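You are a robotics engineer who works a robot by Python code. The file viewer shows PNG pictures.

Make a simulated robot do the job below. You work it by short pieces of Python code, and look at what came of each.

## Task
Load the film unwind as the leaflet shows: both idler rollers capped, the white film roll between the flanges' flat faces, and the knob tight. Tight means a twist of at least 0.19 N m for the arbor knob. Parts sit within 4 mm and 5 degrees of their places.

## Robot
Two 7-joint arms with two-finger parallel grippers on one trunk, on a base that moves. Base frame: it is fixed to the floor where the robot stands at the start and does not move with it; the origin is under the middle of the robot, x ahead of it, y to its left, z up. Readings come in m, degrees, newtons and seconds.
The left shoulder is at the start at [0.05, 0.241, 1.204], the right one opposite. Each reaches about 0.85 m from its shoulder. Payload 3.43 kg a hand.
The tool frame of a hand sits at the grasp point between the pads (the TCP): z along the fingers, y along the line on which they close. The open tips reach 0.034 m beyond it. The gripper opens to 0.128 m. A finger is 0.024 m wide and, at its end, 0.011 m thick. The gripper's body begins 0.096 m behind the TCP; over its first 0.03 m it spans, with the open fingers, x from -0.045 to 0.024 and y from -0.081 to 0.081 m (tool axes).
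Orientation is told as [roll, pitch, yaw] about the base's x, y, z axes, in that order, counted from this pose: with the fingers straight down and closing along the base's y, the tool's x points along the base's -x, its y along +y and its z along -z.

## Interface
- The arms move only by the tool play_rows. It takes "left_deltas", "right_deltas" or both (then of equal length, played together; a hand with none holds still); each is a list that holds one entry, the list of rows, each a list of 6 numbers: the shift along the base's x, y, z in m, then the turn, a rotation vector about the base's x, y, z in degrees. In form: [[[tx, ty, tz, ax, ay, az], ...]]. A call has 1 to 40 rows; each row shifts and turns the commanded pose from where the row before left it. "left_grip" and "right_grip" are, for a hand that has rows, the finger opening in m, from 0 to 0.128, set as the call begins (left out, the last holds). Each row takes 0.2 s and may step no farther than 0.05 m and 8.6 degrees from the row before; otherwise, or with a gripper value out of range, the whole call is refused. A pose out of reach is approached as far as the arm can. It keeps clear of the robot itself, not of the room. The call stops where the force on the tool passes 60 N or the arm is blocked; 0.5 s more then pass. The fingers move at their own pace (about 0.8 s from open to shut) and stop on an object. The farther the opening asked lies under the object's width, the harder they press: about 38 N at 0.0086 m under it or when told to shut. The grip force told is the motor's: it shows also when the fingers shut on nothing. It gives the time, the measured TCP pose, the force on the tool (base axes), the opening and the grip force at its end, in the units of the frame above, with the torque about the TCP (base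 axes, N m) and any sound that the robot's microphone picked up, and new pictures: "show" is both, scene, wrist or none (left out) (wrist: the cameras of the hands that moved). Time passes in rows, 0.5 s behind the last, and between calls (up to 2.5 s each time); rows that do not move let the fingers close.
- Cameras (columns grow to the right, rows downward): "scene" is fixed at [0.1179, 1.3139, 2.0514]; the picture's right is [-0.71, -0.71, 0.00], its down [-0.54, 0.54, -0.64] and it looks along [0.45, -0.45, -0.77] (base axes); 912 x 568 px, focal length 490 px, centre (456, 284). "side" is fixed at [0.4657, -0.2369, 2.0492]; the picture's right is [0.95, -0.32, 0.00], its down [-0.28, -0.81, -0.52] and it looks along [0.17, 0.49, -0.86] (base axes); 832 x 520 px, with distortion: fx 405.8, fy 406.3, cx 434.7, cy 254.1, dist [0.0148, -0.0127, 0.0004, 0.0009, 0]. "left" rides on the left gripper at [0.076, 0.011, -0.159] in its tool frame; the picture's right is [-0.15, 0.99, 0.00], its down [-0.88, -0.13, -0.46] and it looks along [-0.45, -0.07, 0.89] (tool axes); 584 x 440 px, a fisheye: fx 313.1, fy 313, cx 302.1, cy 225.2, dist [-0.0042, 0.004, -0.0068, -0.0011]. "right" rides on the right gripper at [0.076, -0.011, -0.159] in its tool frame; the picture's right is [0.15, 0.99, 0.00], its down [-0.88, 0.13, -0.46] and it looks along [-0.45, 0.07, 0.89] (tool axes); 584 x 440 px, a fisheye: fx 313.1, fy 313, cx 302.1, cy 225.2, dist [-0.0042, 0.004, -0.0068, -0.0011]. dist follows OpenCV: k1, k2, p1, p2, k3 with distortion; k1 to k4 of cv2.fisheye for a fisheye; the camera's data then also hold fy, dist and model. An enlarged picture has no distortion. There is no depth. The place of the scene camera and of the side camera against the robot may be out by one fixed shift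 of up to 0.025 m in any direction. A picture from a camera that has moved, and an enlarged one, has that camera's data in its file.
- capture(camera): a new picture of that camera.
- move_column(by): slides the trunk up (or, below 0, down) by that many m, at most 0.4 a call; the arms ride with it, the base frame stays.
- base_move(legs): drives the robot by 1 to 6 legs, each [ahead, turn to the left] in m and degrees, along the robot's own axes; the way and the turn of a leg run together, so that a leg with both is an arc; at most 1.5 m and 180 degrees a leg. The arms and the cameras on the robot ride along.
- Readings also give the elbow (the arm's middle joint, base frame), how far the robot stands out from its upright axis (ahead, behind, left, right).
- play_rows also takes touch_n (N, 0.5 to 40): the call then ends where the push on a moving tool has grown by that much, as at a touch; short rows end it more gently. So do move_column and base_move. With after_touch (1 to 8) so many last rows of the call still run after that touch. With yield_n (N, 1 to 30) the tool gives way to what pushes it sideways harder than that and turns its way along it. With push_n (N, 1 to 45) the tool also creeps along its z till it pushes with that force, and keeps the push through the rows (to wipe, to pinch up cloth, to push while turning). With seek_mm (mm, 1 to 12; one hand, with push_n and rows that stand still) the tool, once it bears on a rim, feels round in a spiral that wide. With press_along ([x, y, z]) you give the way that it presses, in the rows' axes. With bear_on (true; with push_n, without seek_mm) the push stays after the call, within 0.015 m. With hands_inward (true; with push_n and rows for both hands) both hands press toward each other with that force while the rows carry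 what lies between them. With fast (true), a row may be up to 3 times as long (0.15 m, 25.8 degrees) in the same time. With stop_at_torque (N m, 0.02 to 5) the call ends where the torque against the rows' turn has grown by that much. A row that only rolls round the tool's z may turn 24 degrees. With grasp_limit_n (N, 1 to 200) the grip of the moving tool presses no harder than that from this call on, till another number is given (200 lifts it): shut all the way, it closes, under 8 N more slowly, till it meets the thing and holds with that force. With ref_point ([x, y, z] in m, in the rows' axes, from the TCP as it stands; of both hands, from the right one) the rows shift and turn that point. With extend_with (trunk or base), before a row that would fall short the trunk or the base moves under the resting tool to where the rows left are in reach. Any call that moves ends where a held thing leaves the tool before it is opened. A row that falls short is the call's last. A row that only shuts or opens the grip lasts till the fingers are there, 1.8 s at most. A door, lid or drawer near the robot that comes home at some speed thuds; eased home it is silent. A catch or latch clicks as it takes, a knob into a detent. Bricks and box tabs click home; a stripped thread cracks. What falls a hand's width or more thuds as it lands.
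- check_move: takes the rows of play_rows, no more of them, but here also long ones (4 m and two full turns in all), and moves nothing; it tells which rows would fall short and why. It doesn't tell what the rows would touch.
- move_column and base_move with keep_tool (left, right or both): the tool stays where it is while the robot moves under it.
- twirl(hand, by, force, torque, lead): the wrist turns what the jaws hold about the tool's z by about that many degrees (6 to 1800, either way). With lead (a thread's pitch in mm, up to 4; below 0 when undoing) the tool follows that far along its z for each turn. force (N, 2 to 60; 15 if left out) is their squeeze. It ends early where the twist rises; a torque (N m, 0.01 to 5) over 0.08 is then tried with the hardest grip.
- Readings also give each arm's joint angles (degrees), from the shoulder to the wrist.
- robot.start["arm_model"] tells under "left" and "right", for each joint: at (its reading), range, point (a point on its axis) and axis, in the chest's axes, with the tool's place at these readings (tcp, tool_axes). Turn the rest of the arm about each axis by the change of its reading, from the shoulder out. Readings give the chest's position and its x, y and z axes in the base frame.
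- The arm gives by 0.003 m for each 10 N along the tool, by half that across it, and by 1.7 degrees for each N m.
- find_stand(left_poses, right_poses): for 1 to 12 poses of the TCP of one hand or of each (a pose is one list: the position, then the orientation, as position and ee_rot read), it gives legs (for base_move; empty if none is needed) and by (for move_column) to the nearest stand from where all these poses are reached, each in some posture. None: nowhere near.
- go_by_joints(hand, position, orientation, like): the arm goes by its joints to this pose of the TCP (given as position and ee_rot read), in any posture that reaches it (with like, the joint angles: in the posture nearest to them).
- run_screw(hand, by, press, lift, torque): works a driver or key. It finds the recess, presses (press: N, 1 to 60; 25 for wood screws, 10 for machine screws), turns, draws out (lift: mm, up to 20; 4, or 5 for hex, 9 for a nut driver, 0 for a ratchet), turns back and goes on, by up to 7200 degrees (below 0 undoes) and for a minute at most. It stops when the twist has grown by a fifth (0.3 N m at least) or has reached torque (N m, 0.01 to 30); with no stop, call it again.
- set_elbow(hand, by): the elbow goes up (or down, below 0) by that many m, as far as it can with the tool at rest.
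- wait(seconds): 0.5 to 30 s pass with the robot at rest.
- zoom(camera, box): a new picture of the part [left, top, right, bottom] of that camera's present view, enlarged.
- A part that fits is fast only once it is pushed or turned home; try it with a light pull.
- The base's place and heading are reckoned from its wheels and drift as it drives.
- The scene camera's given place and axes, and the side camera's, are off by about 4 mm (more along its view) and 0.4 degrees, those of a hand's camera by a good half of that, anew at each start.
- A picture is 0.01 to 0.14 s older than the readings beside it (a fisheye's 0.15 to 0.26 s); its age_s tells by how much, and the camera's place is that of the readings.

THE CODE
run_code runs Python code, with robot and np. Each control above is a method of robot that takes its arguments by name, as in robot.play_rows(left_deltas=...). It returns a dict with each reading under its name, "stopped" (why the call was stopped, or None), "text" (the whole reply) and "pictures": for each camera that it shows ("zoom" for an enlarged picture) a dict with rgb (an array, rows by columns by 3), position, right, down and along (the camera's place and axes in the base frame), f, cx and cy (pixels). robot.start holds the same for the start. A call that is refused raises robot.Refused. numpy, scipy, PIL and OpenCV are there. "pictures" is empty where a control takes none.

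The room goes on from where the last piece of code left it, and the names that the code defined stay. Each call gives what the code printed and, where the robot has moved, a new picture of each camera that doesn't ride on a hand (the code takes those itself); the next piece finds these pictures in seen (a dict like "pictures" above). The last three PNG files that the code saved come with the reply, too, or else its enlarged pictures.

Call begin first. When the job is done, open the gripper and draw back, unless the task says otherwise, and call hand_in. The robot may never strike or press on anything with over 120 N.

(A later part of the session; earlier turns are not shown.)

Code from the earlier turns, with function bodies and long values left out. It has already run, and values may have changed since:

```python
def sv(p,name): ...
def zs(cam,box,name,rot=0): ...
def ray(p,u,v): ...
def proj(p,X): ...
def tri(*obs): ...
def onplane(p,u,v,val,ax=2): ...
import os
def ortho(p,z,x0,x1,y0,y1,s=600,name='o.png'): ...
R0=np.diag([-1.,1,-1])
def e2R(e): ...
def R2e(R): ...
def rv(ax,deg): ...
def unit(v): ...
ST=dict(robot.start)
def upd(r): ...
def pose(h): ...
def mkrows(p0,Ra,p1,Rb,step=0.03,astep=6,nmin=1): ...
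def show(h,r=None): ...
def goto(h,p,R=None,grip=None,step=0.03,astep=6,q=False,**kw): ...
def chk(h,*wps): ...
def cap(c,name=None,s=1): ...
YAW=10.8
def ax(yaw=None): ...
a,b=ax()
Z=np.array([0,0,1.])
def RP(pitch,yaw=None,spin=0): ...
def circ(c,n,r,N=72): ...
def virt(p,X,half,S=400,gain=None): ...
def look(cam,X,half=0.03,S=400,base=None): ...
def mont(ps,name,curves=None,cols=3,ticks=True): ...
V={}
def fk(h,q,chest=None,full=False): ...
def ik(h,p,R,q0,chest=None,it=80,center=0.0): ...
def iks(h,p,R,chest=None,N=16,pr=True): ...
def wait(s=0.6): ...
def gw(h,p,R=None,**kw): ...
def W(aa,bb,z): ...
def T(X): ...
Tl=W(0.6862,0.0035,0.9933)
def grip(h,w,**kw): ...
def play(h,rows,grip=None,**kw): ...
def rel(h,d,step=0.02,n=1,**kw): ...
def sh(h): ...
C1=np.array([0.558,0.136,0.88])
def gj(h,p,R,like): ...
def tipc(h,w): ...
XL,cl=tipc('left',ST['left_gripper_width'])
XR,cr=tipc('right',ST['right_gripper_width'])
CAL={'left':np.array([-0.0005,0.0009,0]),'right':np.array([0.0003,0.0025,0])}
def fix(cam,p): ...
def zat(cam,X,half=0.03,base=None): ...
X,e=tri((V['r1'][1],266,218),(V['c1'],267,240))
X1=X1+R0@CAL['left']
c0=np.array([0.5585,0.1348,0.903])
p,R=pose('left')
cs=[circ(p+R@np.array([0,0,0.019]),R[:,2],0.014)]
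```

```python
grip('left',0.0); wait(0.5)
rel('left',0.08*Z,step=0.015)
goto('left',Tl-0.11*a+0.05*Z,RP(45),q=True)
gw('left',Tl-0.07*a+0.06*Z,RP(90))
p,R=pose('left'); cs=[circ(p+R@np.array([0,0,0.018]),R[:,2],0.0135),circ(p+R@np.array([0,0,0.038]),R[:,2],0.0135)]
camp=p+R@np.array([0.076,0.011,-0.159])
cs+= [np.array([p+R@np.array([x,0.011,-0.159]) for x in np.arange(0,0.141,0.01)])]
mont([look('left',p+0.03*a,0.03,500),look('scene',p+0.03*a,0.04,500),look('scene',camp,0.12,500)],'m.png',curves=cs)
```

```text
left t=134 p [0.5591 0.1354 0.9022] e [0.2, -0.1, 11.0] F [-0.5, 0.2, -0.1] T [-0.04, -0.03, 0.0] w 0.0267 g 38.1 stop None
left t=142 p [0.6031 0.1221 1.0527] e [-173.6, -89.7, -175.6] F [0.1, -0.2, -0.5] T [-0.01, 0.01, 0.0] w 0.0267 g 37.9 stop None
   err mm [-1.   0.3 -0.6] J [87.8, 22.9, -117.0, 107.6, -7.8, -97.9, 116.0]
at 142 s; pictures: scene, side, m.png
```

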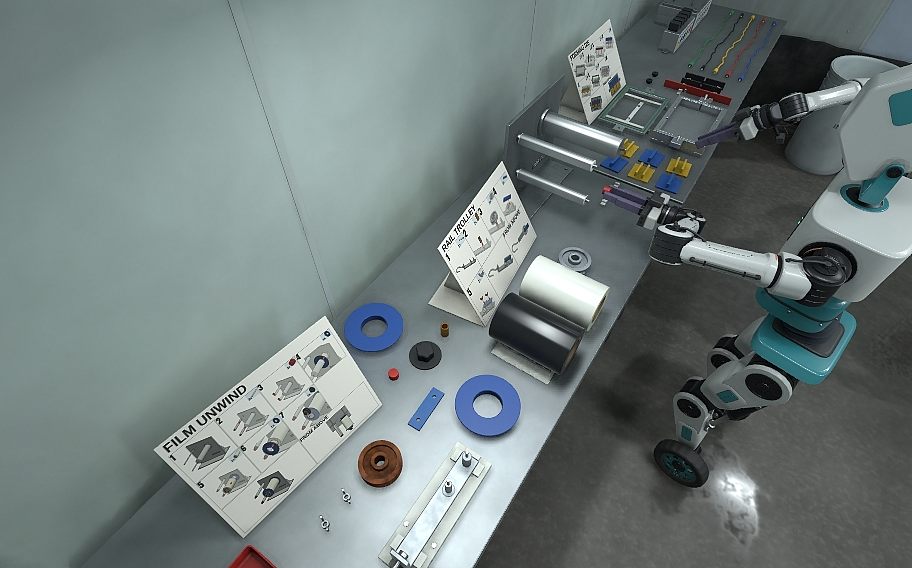

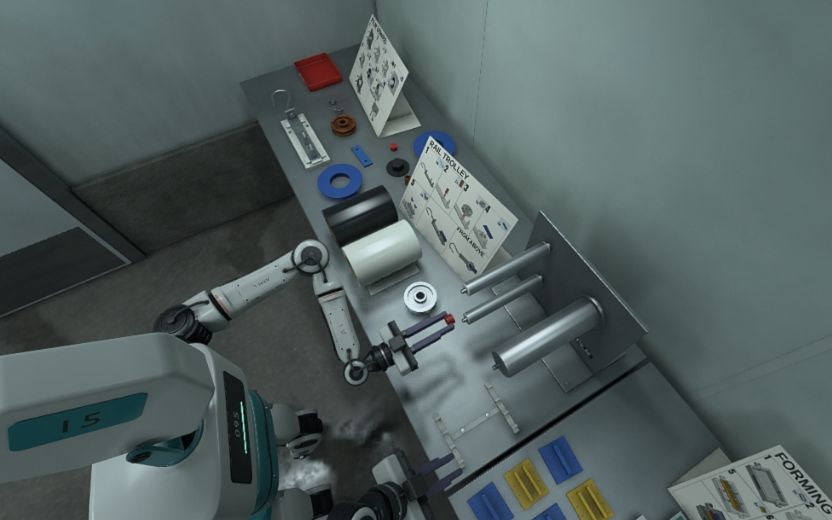

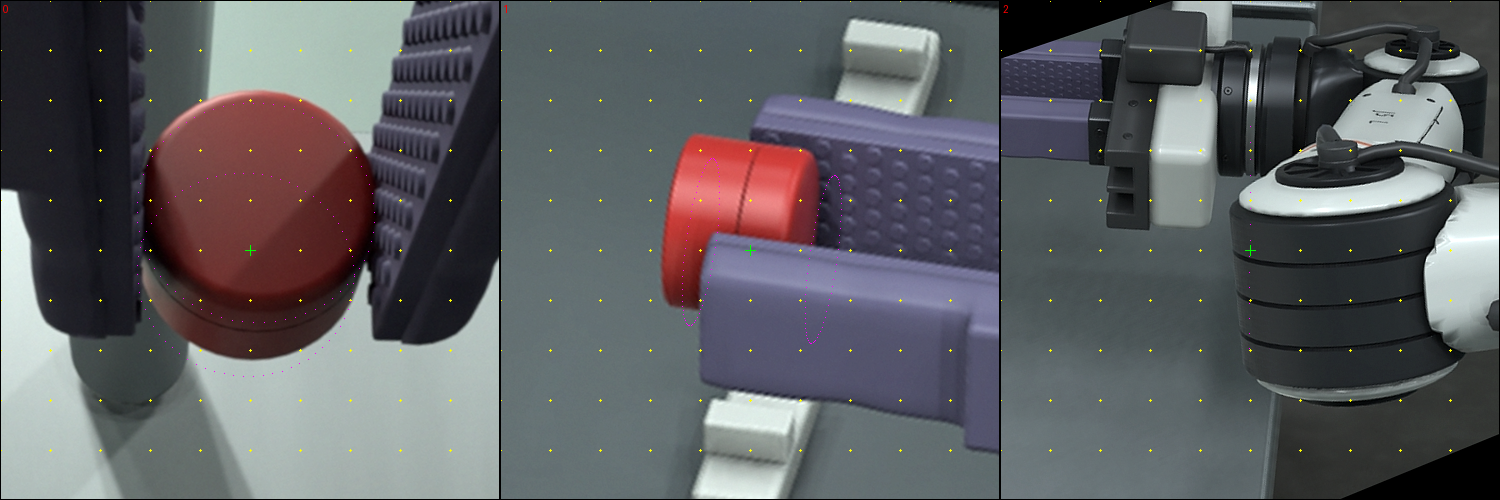

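```python
r=goto('left',Tl-0.050*a-0.0015*Z,RP(90),step=0.006,touch_n=4,q=True); wait(0.6); sh('left'); print(ST['left_joint angles'],ST['left_elbow'])
mont([look('left',Tl,0.03),look('scene',Tl,0.03),look('side',Tl,0.03)],'m.png')
p,R=pose('left'); camp=p+R@np.array([0.076,0.011,-0.159])
cs=[np.array([p+R@np.array([x,0.011,-0.159]) for x in np.arange(0,0.141,0.01)])]
mont([look('right',camp,0.12,500)],'m2.png',curves=cs) if proj(cap('right'),camp)[0]<584 else None
```

```text
left abz [0.6376 0.0059 0.9923] e [23.0, -89.7, -12.3] Fabz [0.8 0.4 0.6] Mabz [-0.01  0.01  0.03] w 0.0267 g 37.5 stop: None
[81.8, 20.3, -119.7, 97.5, -11.4, -93.1, 120.7] [0.342, 0.3307, 1.1515]
at 146 s; pictures: scene, side, m.png, m2.png
```

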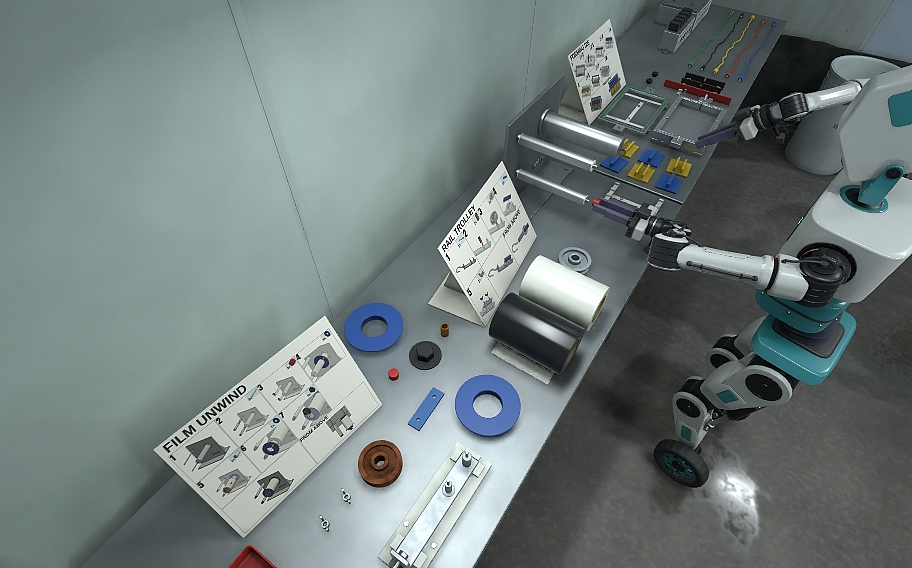

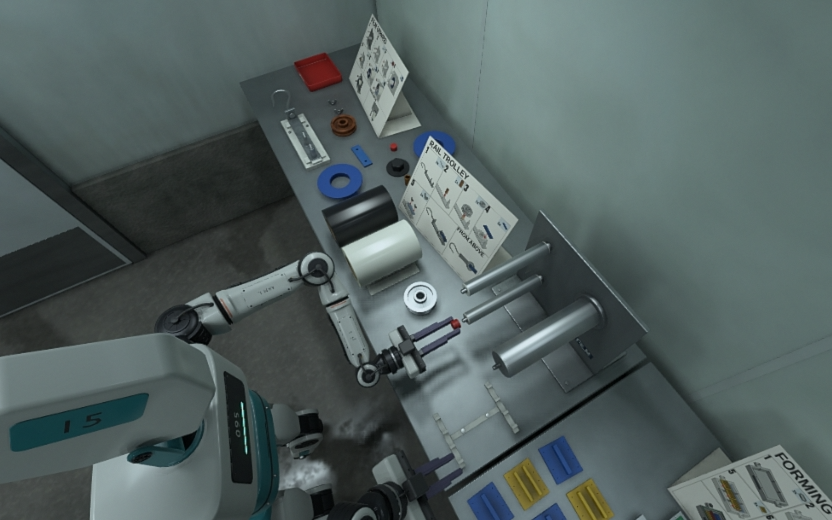

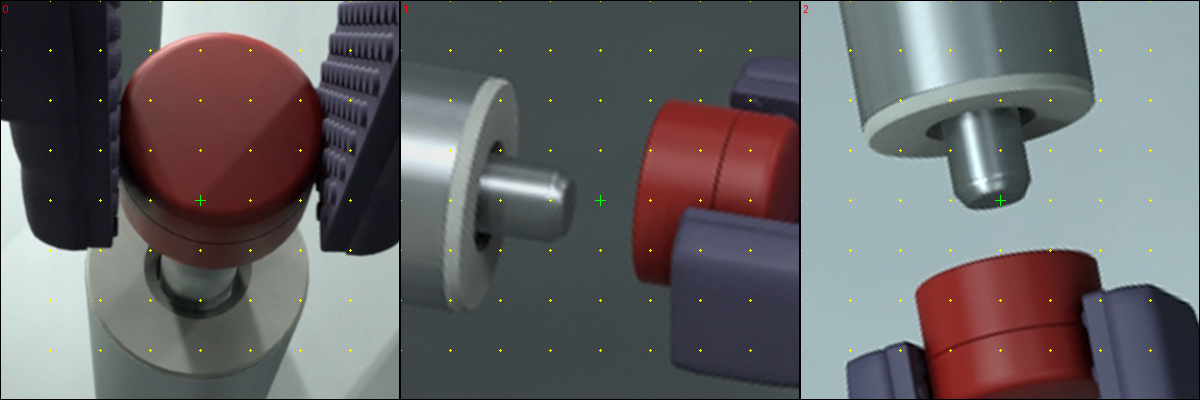

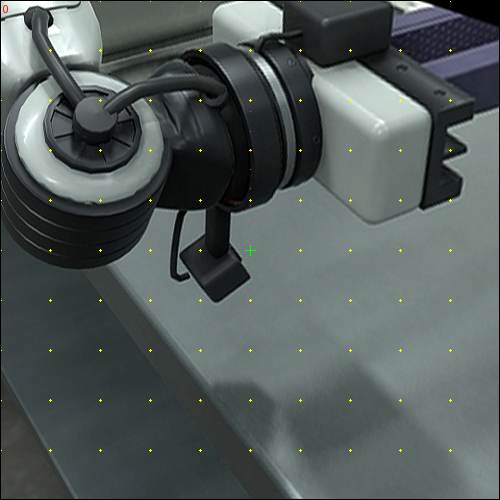

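```python
rel('left',-0.004*Z+0.0013*b+0.003*a); wait(0.6); sh('left')
L=[look('left',Tl,0.03),look('scene',Tl,0.03),look('side',Tl,0.03)]
mont(L,'m.png')
```

```text
left abz [0.64   0.0069 0.9885] e [23.0, -89.7, -12.2] Fabz [0.  0.7 1.1] Mabz [-0.01 -0.01 -0.03] w 0.0267 g 38.1 stop: None
at 147 s; pictures: scene, side, m.png
```

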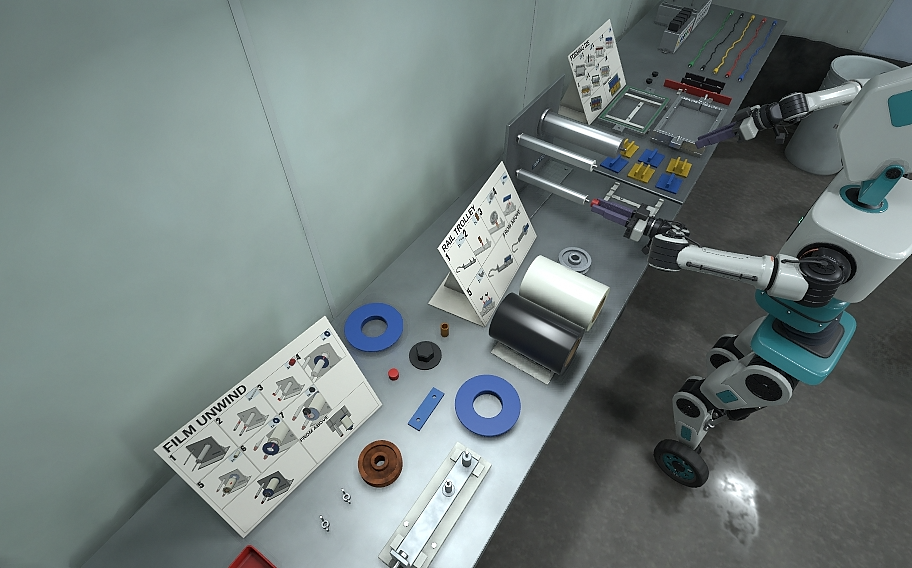

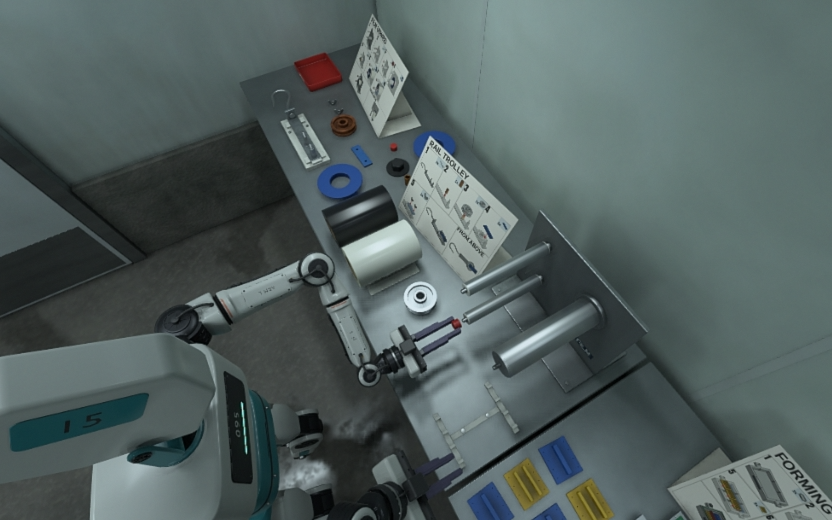

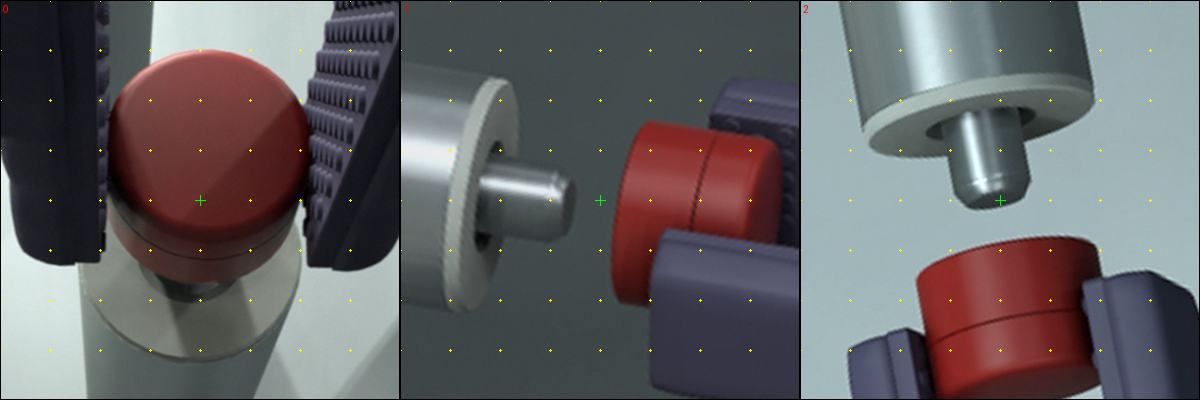

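```python
r=rel('left',0.024*a,step=0.001,touch_n=10); sh('left')
wait(0.6); sh('left')
L=[look('left',Tl,0.03),look('scene',Tl,0.03),look('side',Tl,0.03)]
mont(L,'m.png')
```

```text
left abz [0.6621 0.0072 0.9875] e [22.2, -89.8, -11.6] Fabz [-1.3 -0.6  1. ] Mabz [ 0.02 -0.   -0.03] w 0.0267 g 38.1 stop: None
left abz [0.662  0.0072 0.9875] e [24.2, -89.6, -13.6] Fabz [-1.5 -0.7 -0.3] Mabz [ 0.04  0.04 -0.04] w 0.0267 g 38.6 stop: None
at 153 s; pictures: scene, side, m.png
```

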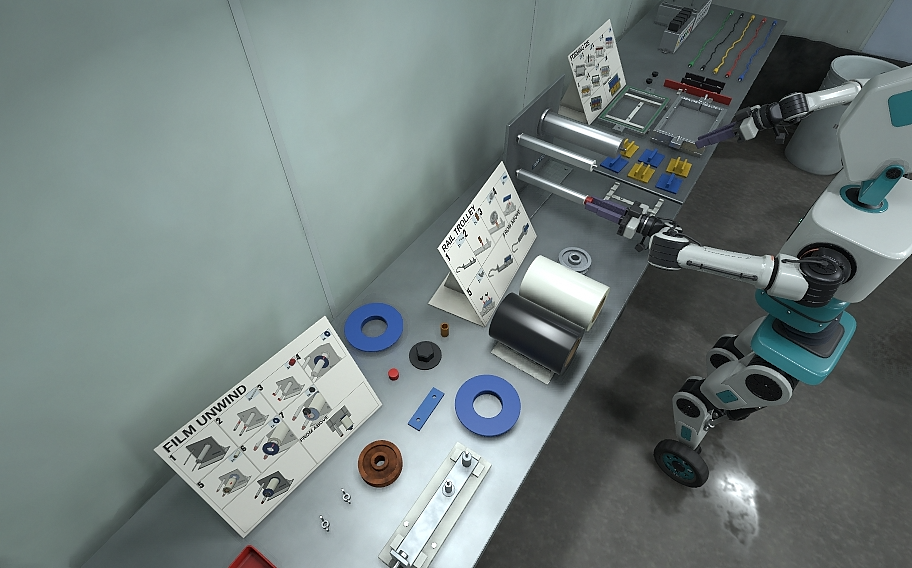

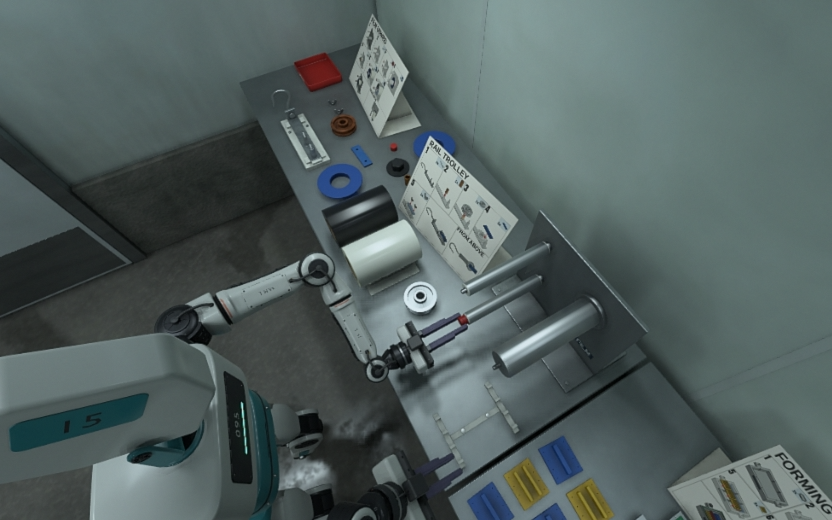

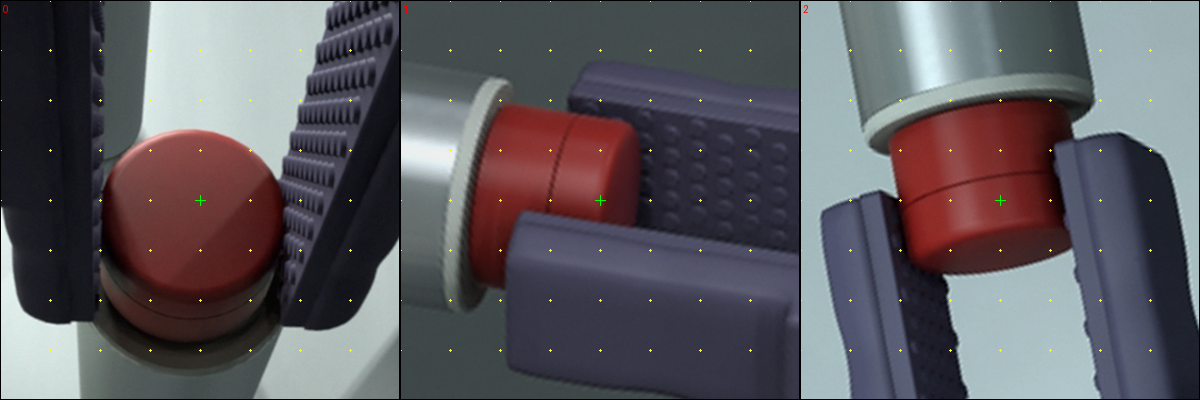

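```python
for i in range(6):
    r=rel('left',0.0015*a,n=2); sh('left')
    if T(np.array(ST['left_wrist_force']))[0]<-20: break
L=[look('scene',Tl,0.03),look('side',Tl,0.03)]
mont(L,'m.png')
```

```text
left abz [0.6622 0.0071 0.9875] e [26.0, -89.7, -15.3] Fabz [-5.5  0.   0.2] Mabz [-0.01  0.01 -0.02] w 0.0267 g 37.9 stop: None
left abz [0.6622 0.0071 0.9875] e [27.9, -89.7, -17.3] Fabz [-8.3  1.   0. ] Mabz [-0.02  0.    0.05] w 0.0267 g 37.9 stop: None
  > heard: snap
left abz [0.6621 0.007  0.9874] e [30.6, -89.8, -19.8] Fabz [-11.5   2.1   0.1] Mabz [-0.02 -0.04  0.08] w 0.0267 g 38.3 stop: None
left abz [0.6621 0.007  0.9874] e [26.8, -89.8, -16.1] Fabz [-13.2   0.9   0.5] Mabz [-0.02 -0.03  0.06] w 0.0267 g 37.7 stop: None
left abz [0.6621 0.007  0.9874] e [22.0, -89.7, -11.3] Fabz [-17.4   1.3  -0.1] Mabz [-0.02 -0.07  0.15] w 0.0267 g 38.0 stop: None
left abz [0.6621 0.0069 0.9874] e [18.1, -89.7, -7.3] Fabz [-20.5   2.2   0.9] Mabz [-0.01 -0.11  0.11] w 0.0266 g 38.0 stop: None
at 156 s; pictures: scene, side, m.png
```

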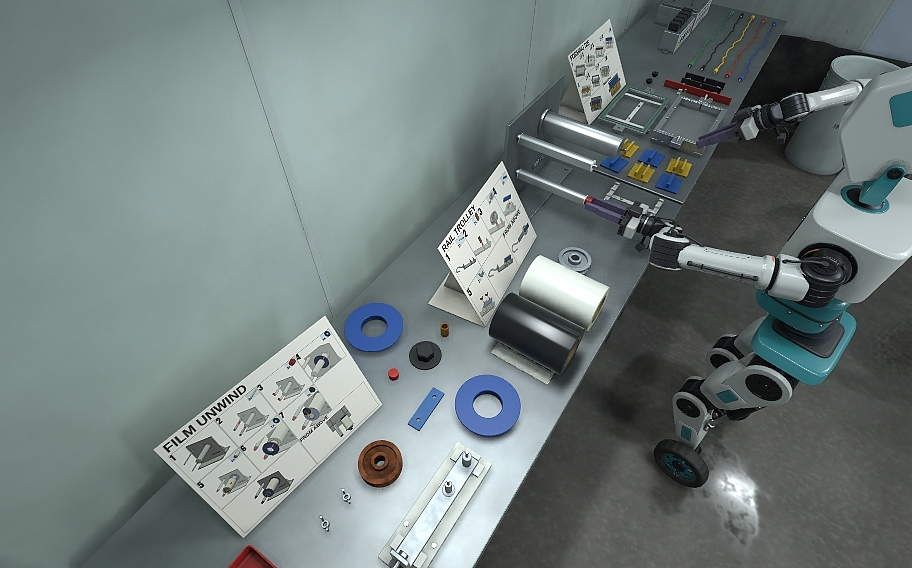

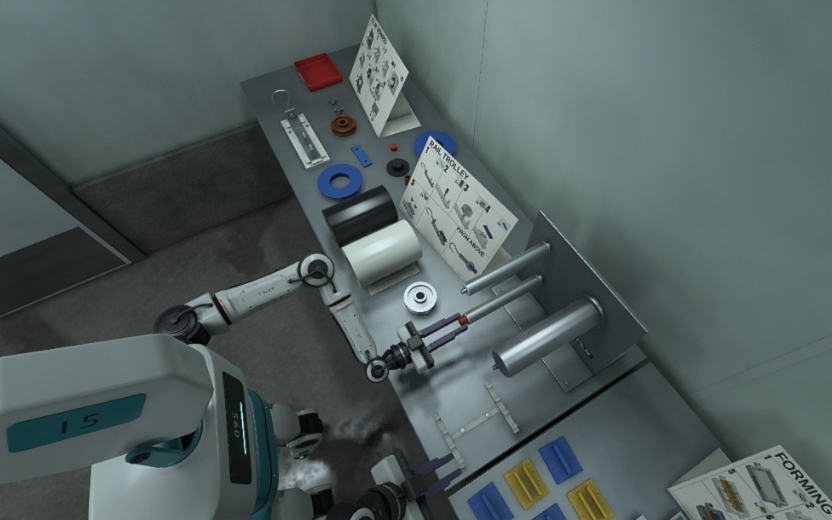

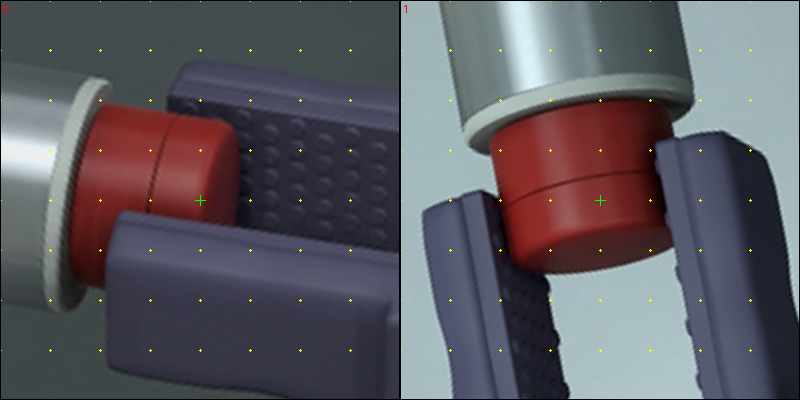

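```python
rel('left',-0.0095*a,n=4); sh('left')
rel('left',-0.0015*a,n=2); sh('left')
rel('left',0.0012*a,n=2); sh('left')
grip('left',0.05)
rel('left',-0.05*a,step=0.015); 
gw('left',Tl-0.11*a+0.12*Z,RP(70))
mont([look('left',Tl,0.03),look('scene',Tl,0.03),look('side',Tl,0.03)],'m.png')
```

```text
left abz [0.6614 0.0057 0.9887] e [10.3, -89.6, 0.3] Fabz [-3.4 -1.3 -1.1] Mabz [ 0.01 -0.02  0.05] w 0.0267 g 38.4 stop: None
left abz [0.6614 0.0057 0.9887] e [11.1, -89.6, -0.5] Fabz [ 0.3 -0.9 -2.5] Mabz [-0.02  0.06  0.01] w 0.0267 g 37.9 stop: None
left abz [0.6614 0.0057 0.9888] e [10.2, -89.7, 0.4] Fabz [-1.3 -0.6 -2.6] Mabz [-0.05  0.05  0.07] w 0.0267 g 38.1 stop: None
left t=160 p [0.6488 0.1298 0.9891] e [12.7, -89.6, -2.0] F [-0.3, 0.3, -0.2] T [0.0, -0.03, -0.04] w 0.0497 g 0.1 stop None
left t=163 p [0.5664 0.1124 1.1123] e [-0.2, -70.1, 10.9] F [-0.1, -0.3, 0.6] T [0.02, 0.02, 0.02] w 0.0497 g 0.0 stop None
   err mm [ 1.6 -2.  -1. ] J [97.2, 28.2, -98.9, 119.5, 24.3, -97.9, 101.4]
at 163 s; pictures: scene, side, m.png
```

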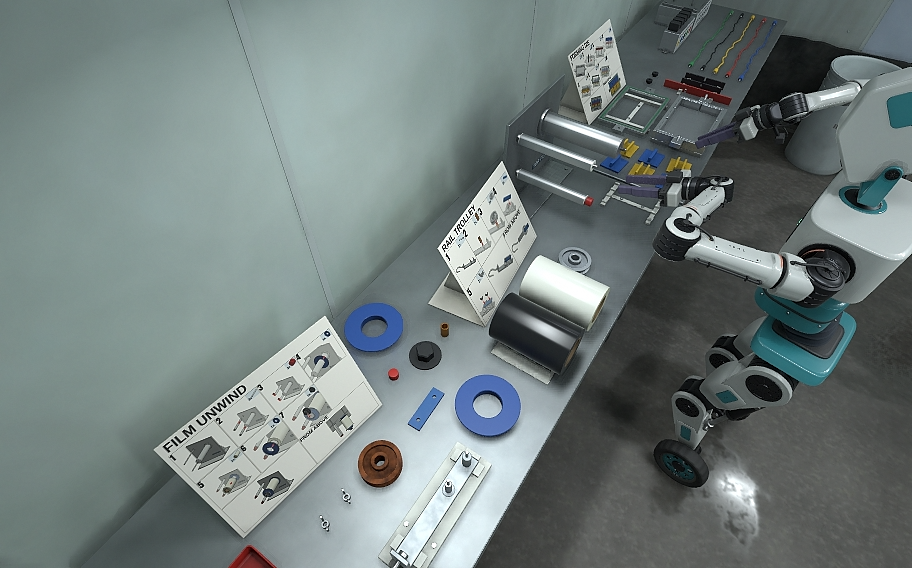

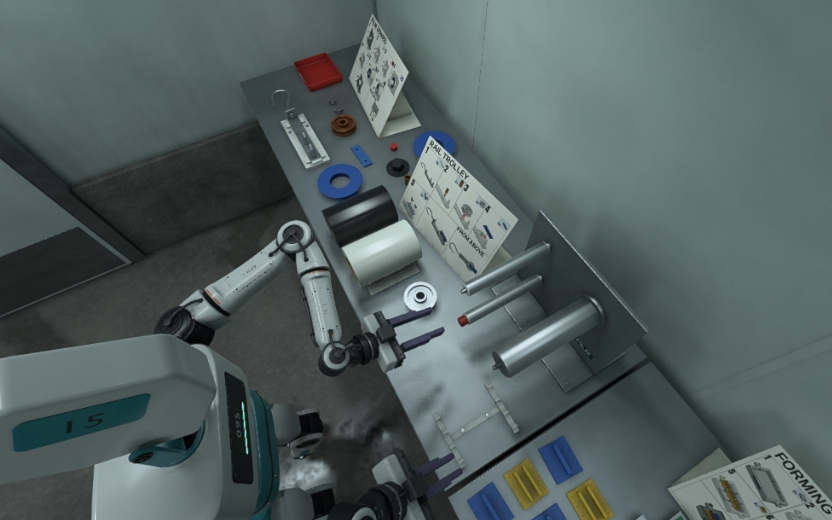

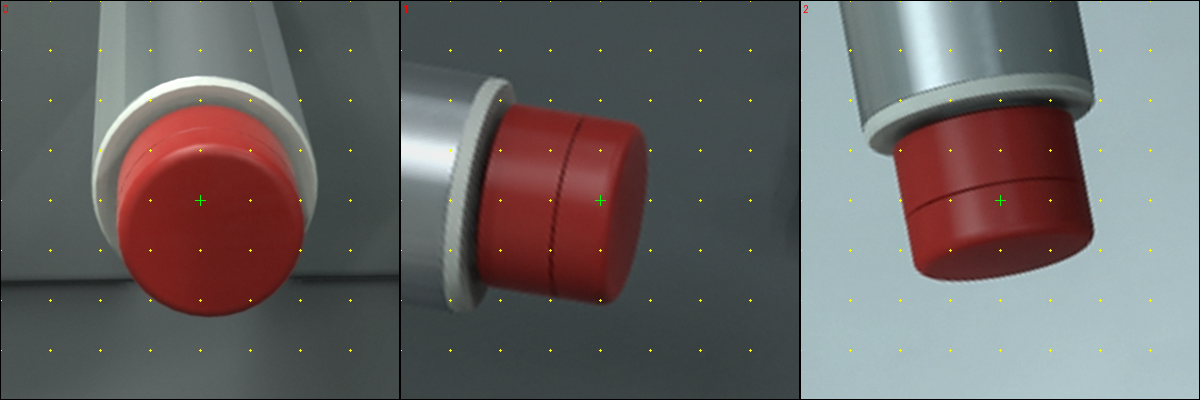

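```python
gw('right',[0.46,-0.30,1.27],RP(45))
pt=np.array([0.50,-0.28,1.25])
q,e,m=ik('right',pt,RP(60,0),[110,66,-76,129,60,-90,68],center=0.3); print(q,e,m)
gj('right',pt,RP(60,0),q)
p=zs('scene',[640,270,880,500],'z1.png')
q=zs('side',[220,340,400,520],'z2.png')
```

```text
right t=165 p [ 0.4605 -0.2991  1.2685] e [0.1, -45.0, 10.7] F [0.1, 0.0, 0.8] T [0.0, 0.01, -0.02] w 0.0195 g 0.1 stop None
   err mm [ 0.5  0.9 -1.5] J [143.6, 72.1, -101.9, 117.7, -83.6, 80.4, -143.1]
[108.5539  69.4335 -73.2556 129.3057  64.9509 -81.6694  59.5968] 3.5979659245898813e-16 14.694256169921971
right t=170 p [ 0.4996 -0.2783  1.2492] e [0.2, -60.2, -0.1] F [0.5, -0.1, -0.1] T [-0.04, -0.01, 0.01] w 0.0195 g 0.0 stop None
   J [106.0, 69.4, -70.3, 129.5, 64.6, -82.5, 59.3] elbow [0.1691, -0.5241, 1.2474]
at 170 s; pictures: scene, side, z1.png, z2.png
```

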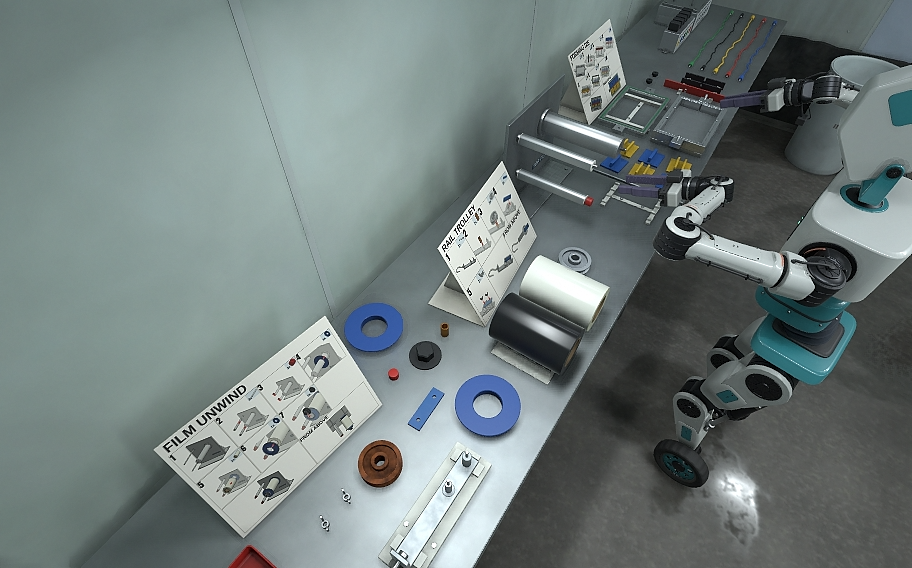

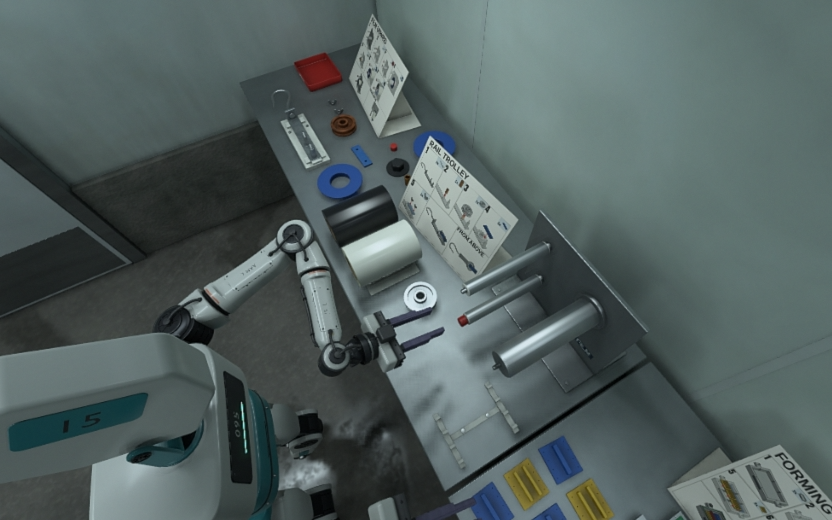

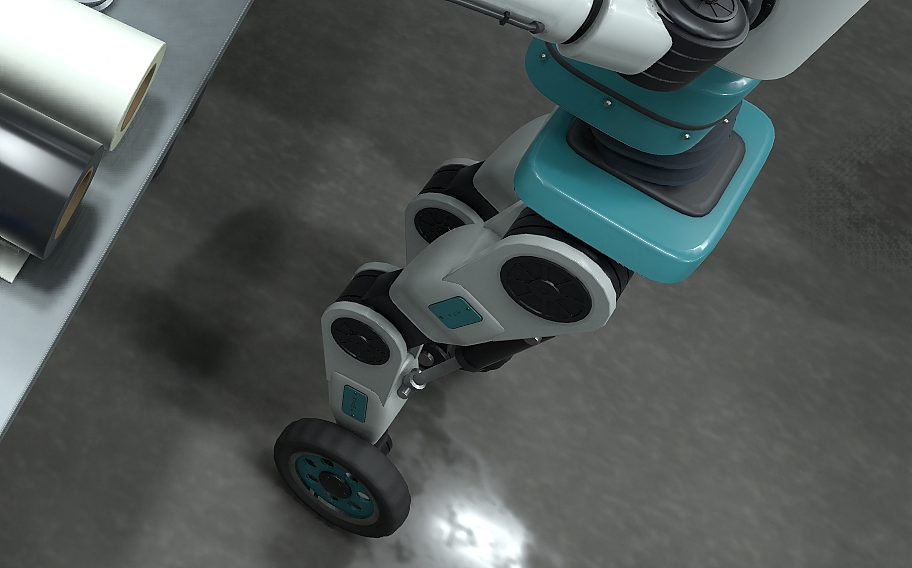

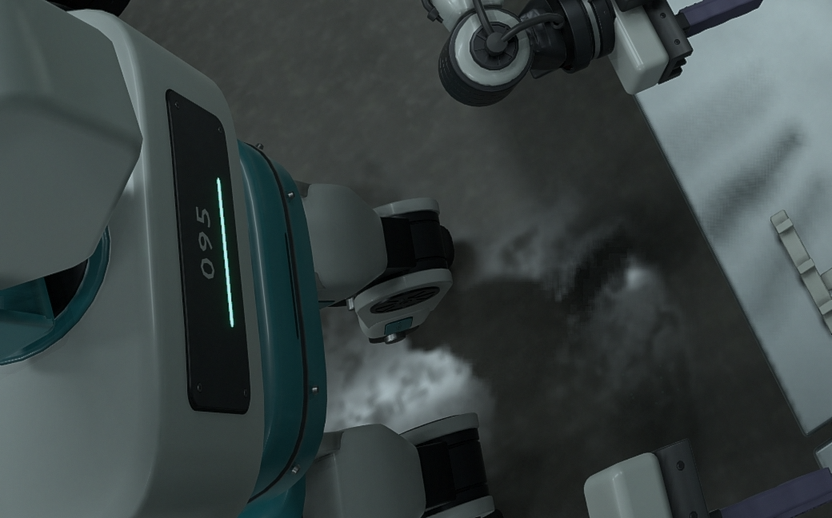

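```python
print('knee',tri((p,362,297),(q_:=zs('side',[220,340,400,520],'z2.png'),432,243)))
os.remove('z2.png')
print(onplane(q_,447,245,0.42),onplane(q_,488,470,0.42),onplane(q_,326,330,0.98),onplane(q_,326,330,1.02))
print('hip',onplane(p,514,190,0.80),onplane(p,514,190,0.75), 'wheel',onplane(p,335,485,0.1))
pl=W(0.37,0.30,0.90); Rl=RP(35,40)
chk('left',(W(0.42,0.15,1.1),RP(40,20)),(W(0.37,0.28,1.05),Rl),(pl,Rl))
```

```text
knee (array([0.1178, 0.1271, 0.4403]), array([0.0075, 0.0075]))
[0.139  0.1244 0.42  ] [ 0.1391 -0.1377  0.42  ] [ 0.1454 -0.0324  0.98  ] [ 0.1574 -0.0401  1.02  ]
hip [0.0518 0.1275 0.8   ] [0.0492 0.0801 0.75  ] wheel [-0.0233  0.2102  0.1   ]
7 rows: left hand would fall short: row 3, 4, 5, 6, 7 (row 3: joint 4 at its end (1 is at the shoulder); short by 0.022 m and 3.0 degrees; the last pose is in reach with the trunk moved by -0.3 m; with extend_with the robot looks for a place from which the rows are in reach)
at 170 s; pictures: scene, side, 340_zoom.png
```

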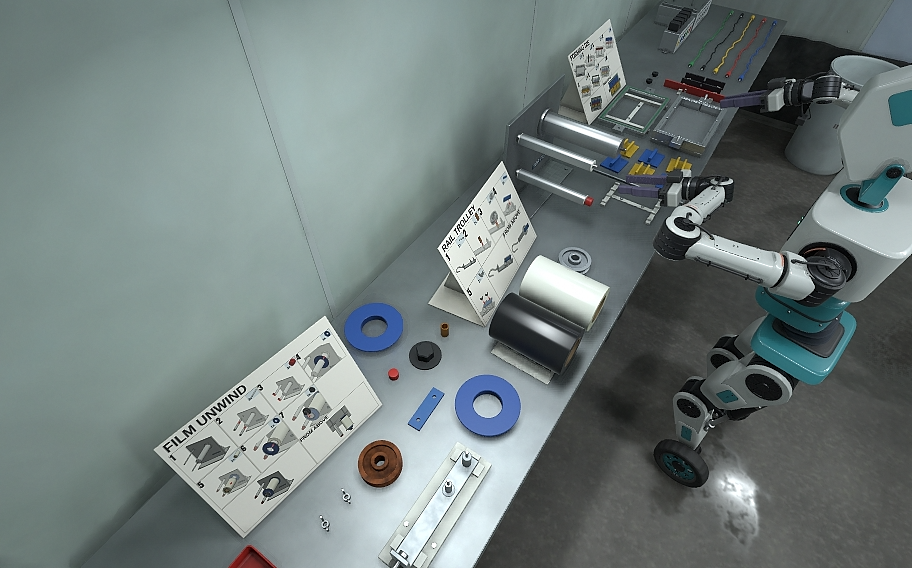

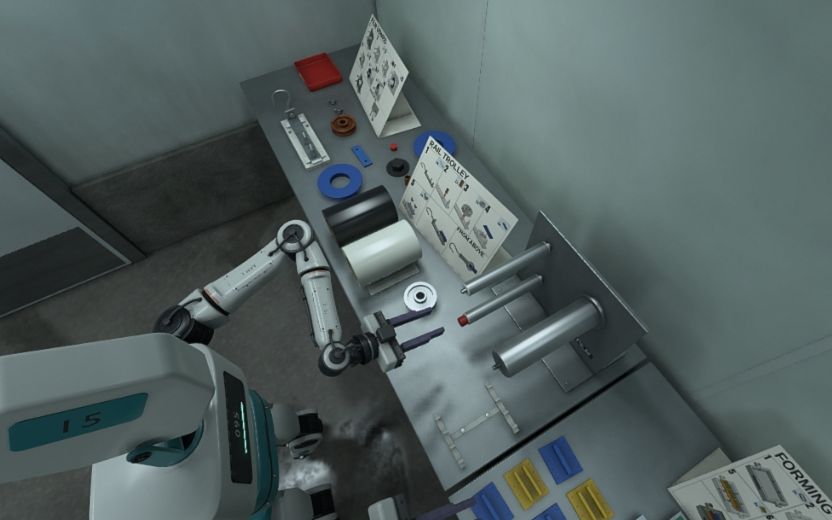

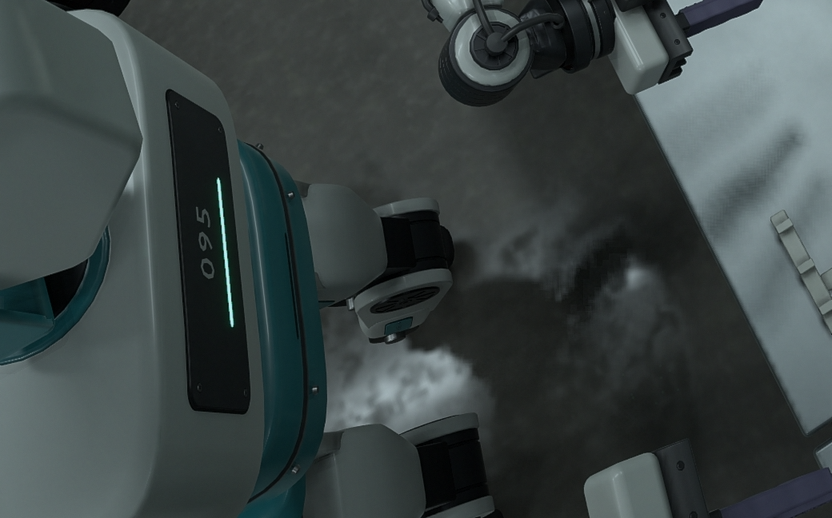

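```python
SC=cap('scene'); SD=cap('side')
pts={'film top R':((326,316),(408,72)),'film bot R':((382,404),(378,138)),'film top L':((154,448),(374,15)),'film bot L':((243,537),(349,82)),
'rail top L':((436,250),(430,137)),'rail bot L':((485,327),(399,206)),'rail top R':((502,161),(517,219)),'rail bot R':((537,236),(472,283))}
for k,(u,v) in pts.items():
    X,e=tri((SC,*u),(SD,*v)); print(k,T(X),e)
print('rail back L',T(onplane(SC,429,303,0.864)),'film back R',T(onplane(SD,421,126,0.864)))
for uv in [(672,222),(600,345),(560,410),(480,555)]: print('edge',T(onplane(SC,*uv,0.862)))
for uv in [(445,490),(380,360),(300,195),(241,82)]: print('edge',T(onplane(SD,*uv,0.862)))
for n,X in [('cap2',[0.7021,0.9649,0.877]),('knob',[0.6885,0.8599,0.8943]),('flN',[0.4597,0.8546,0.88]),('flF',[0.857,0.909,0.885]),('bush',[0.704,0.7699,0.8979])]: print(n,T(np.array(X)))
```

```text
film top R [0.9862 0.8838 1.1252] [0.0031 0.0031]
film bot R [0.841  0.9007 0.8646] [0.0047 0.0047]
film top L [1.0443 1.2982 1.1172] [0.0046 0.0046]
film bot L [0.8928 1.3173 0.848 ] [0.0102 0.0102]
rail top L [0.9    0.5623 1.1173] [0.0052 0.0052]
rail bot L [0.7518 0.5425 0.8659] [0.0001 0.0001]
rail top R [0.9466 0.1488 1.1291] [0.0041 0.0041]
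rail bot R [0.8044 0.1364 0.8824] [0.0055 0.0055]
rail back L [0.9411 0.562  0.864 ] film back R [1.0238 0.8744 0.864 ]
edge [ 0.4452 -0.2111  0.862 ]
edge [0.4478 0.4083 0.862 ]
edge [0.4531 0.6525 0.862 ]
edge [0.4454 1.0532 0.862 ]
edge [ 0.4456 -0.3147  0.862 ]
edge [0.4454 0.0643 0.862 ]
edge [0.4542 0.7737 0.862 ]
edge [0.4472 1.5347 0.862 ]
cap2 [0.8705 0.8162 0.877 ]
knob [0.8374 0.7157 0.8943]
flN [0.6117 0.7533 0.88  ]
flF [1.0121 0.7323 0.885 ]
bush [0.8358 0.6243 0.8979]
at 170 s; pictures: none, as the robot has not moved
```

```python
def base():
    x,y,h=ST['robot x, y, heading']; return np.array([x*a[0]+y*a[1],x*b[0]+y*b[1],h-YAW])
def drive(legs,**kw):
    r=upd(robot.base_move(legs=[[float(x) for x in l] for l in legs],**kw))
    for l in r['text'].split('\n'):
        if 'joints allow a turn' not in l and not any(l.startswith(s) for s in('left_','right_','clock','trunk travel','robot x','chest')): print('  >',l)
    print('base a,b,hd',base(),'stop',r['stopped']); return r
def wrap(x): return (x+180)%360-180
def driveto(A_,B_,H_,back=False):
    a0,b0,h0=base(); d=np.hypot(A_-a0,B_-b0); th=np.degrees(np.arctan2(B_-b0,A_-a0))
    if back: th=wrap(th+180); d=-d
    return drive([[0,wrap(th-h0)],[d,0],[0,wrap(H_-th)]])
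def CH(p,R=None):
    cp=np.array(ST['chest position']); h=ST['robot x, y, heading'][2]; Rz=rv([0,0,1],h)
    P=np.array([cp[0],cp[1],0])+Rz@np.array(p,float)
    return P if R is None else (P,Rz@R)
gw('left',[0.50,0.26,1.25],RP(60,0))
driveto(0.08,0.70,0)
```

```text
left t=173 p [0.4992 0.2624 1.2512] e [0.4, -60.1, -0.3] F [0.0, -0.6, -0.5] T [-0.02, 0.02, 0.02] w 0.0497 g 0.0 stop None
   err mm [-0.8  2.4  1.2] J [114.5, 66.7, -79.7, 130.0, 64.8, -81.9, 63.7]
  > stands out: [0.535, 0.28, 0.58, 0.59]
base a,b,hd [ 0.1108  0.6873 -0.3   ] stop None
at 184 s; pictures: scene, side
```

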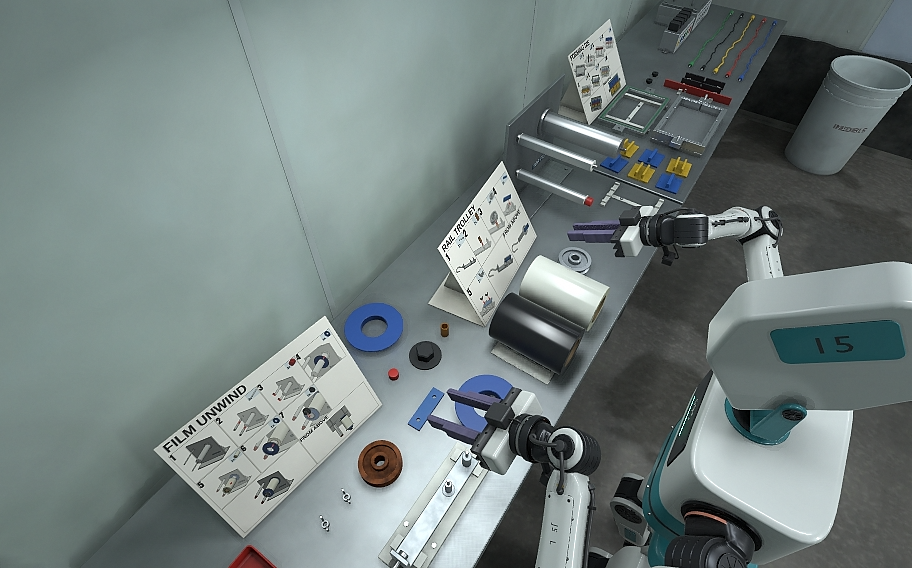

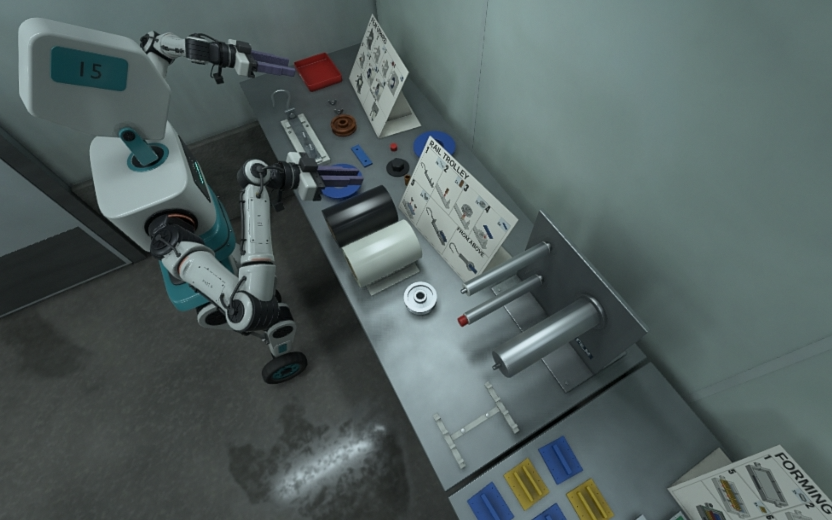

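```python
wait(0.6)
C2=np.array([0.7021,0.9649,0.884]); KN=np.array([0.6885,0.8599,0.896]); FN=np.array([0.4597,0.8546,0.885]); FF=np.array([0.857,0.909,0.885])
cs=[circ(C2,Z,0.014),circ(FN,Z,0.0845,200),circ(FF,Z,0.0845,200),circ(KN,Z,0.024)]
pl,Rl=pose('left'); pr,Rr=pose('right')
mont([look('left',C2,0.06),look('right',C2,0.06),look('right',FF,0.11),look('scene',pl,0.06),look('side',pr,0.06)],'m.png',curves=cs+tipc('left',ST['left_gripper_width'])[1]+tipc('right',ST['right_gripper_width'])[1])
```

```text
at 185 s; pictures: scene, side, m.png
```

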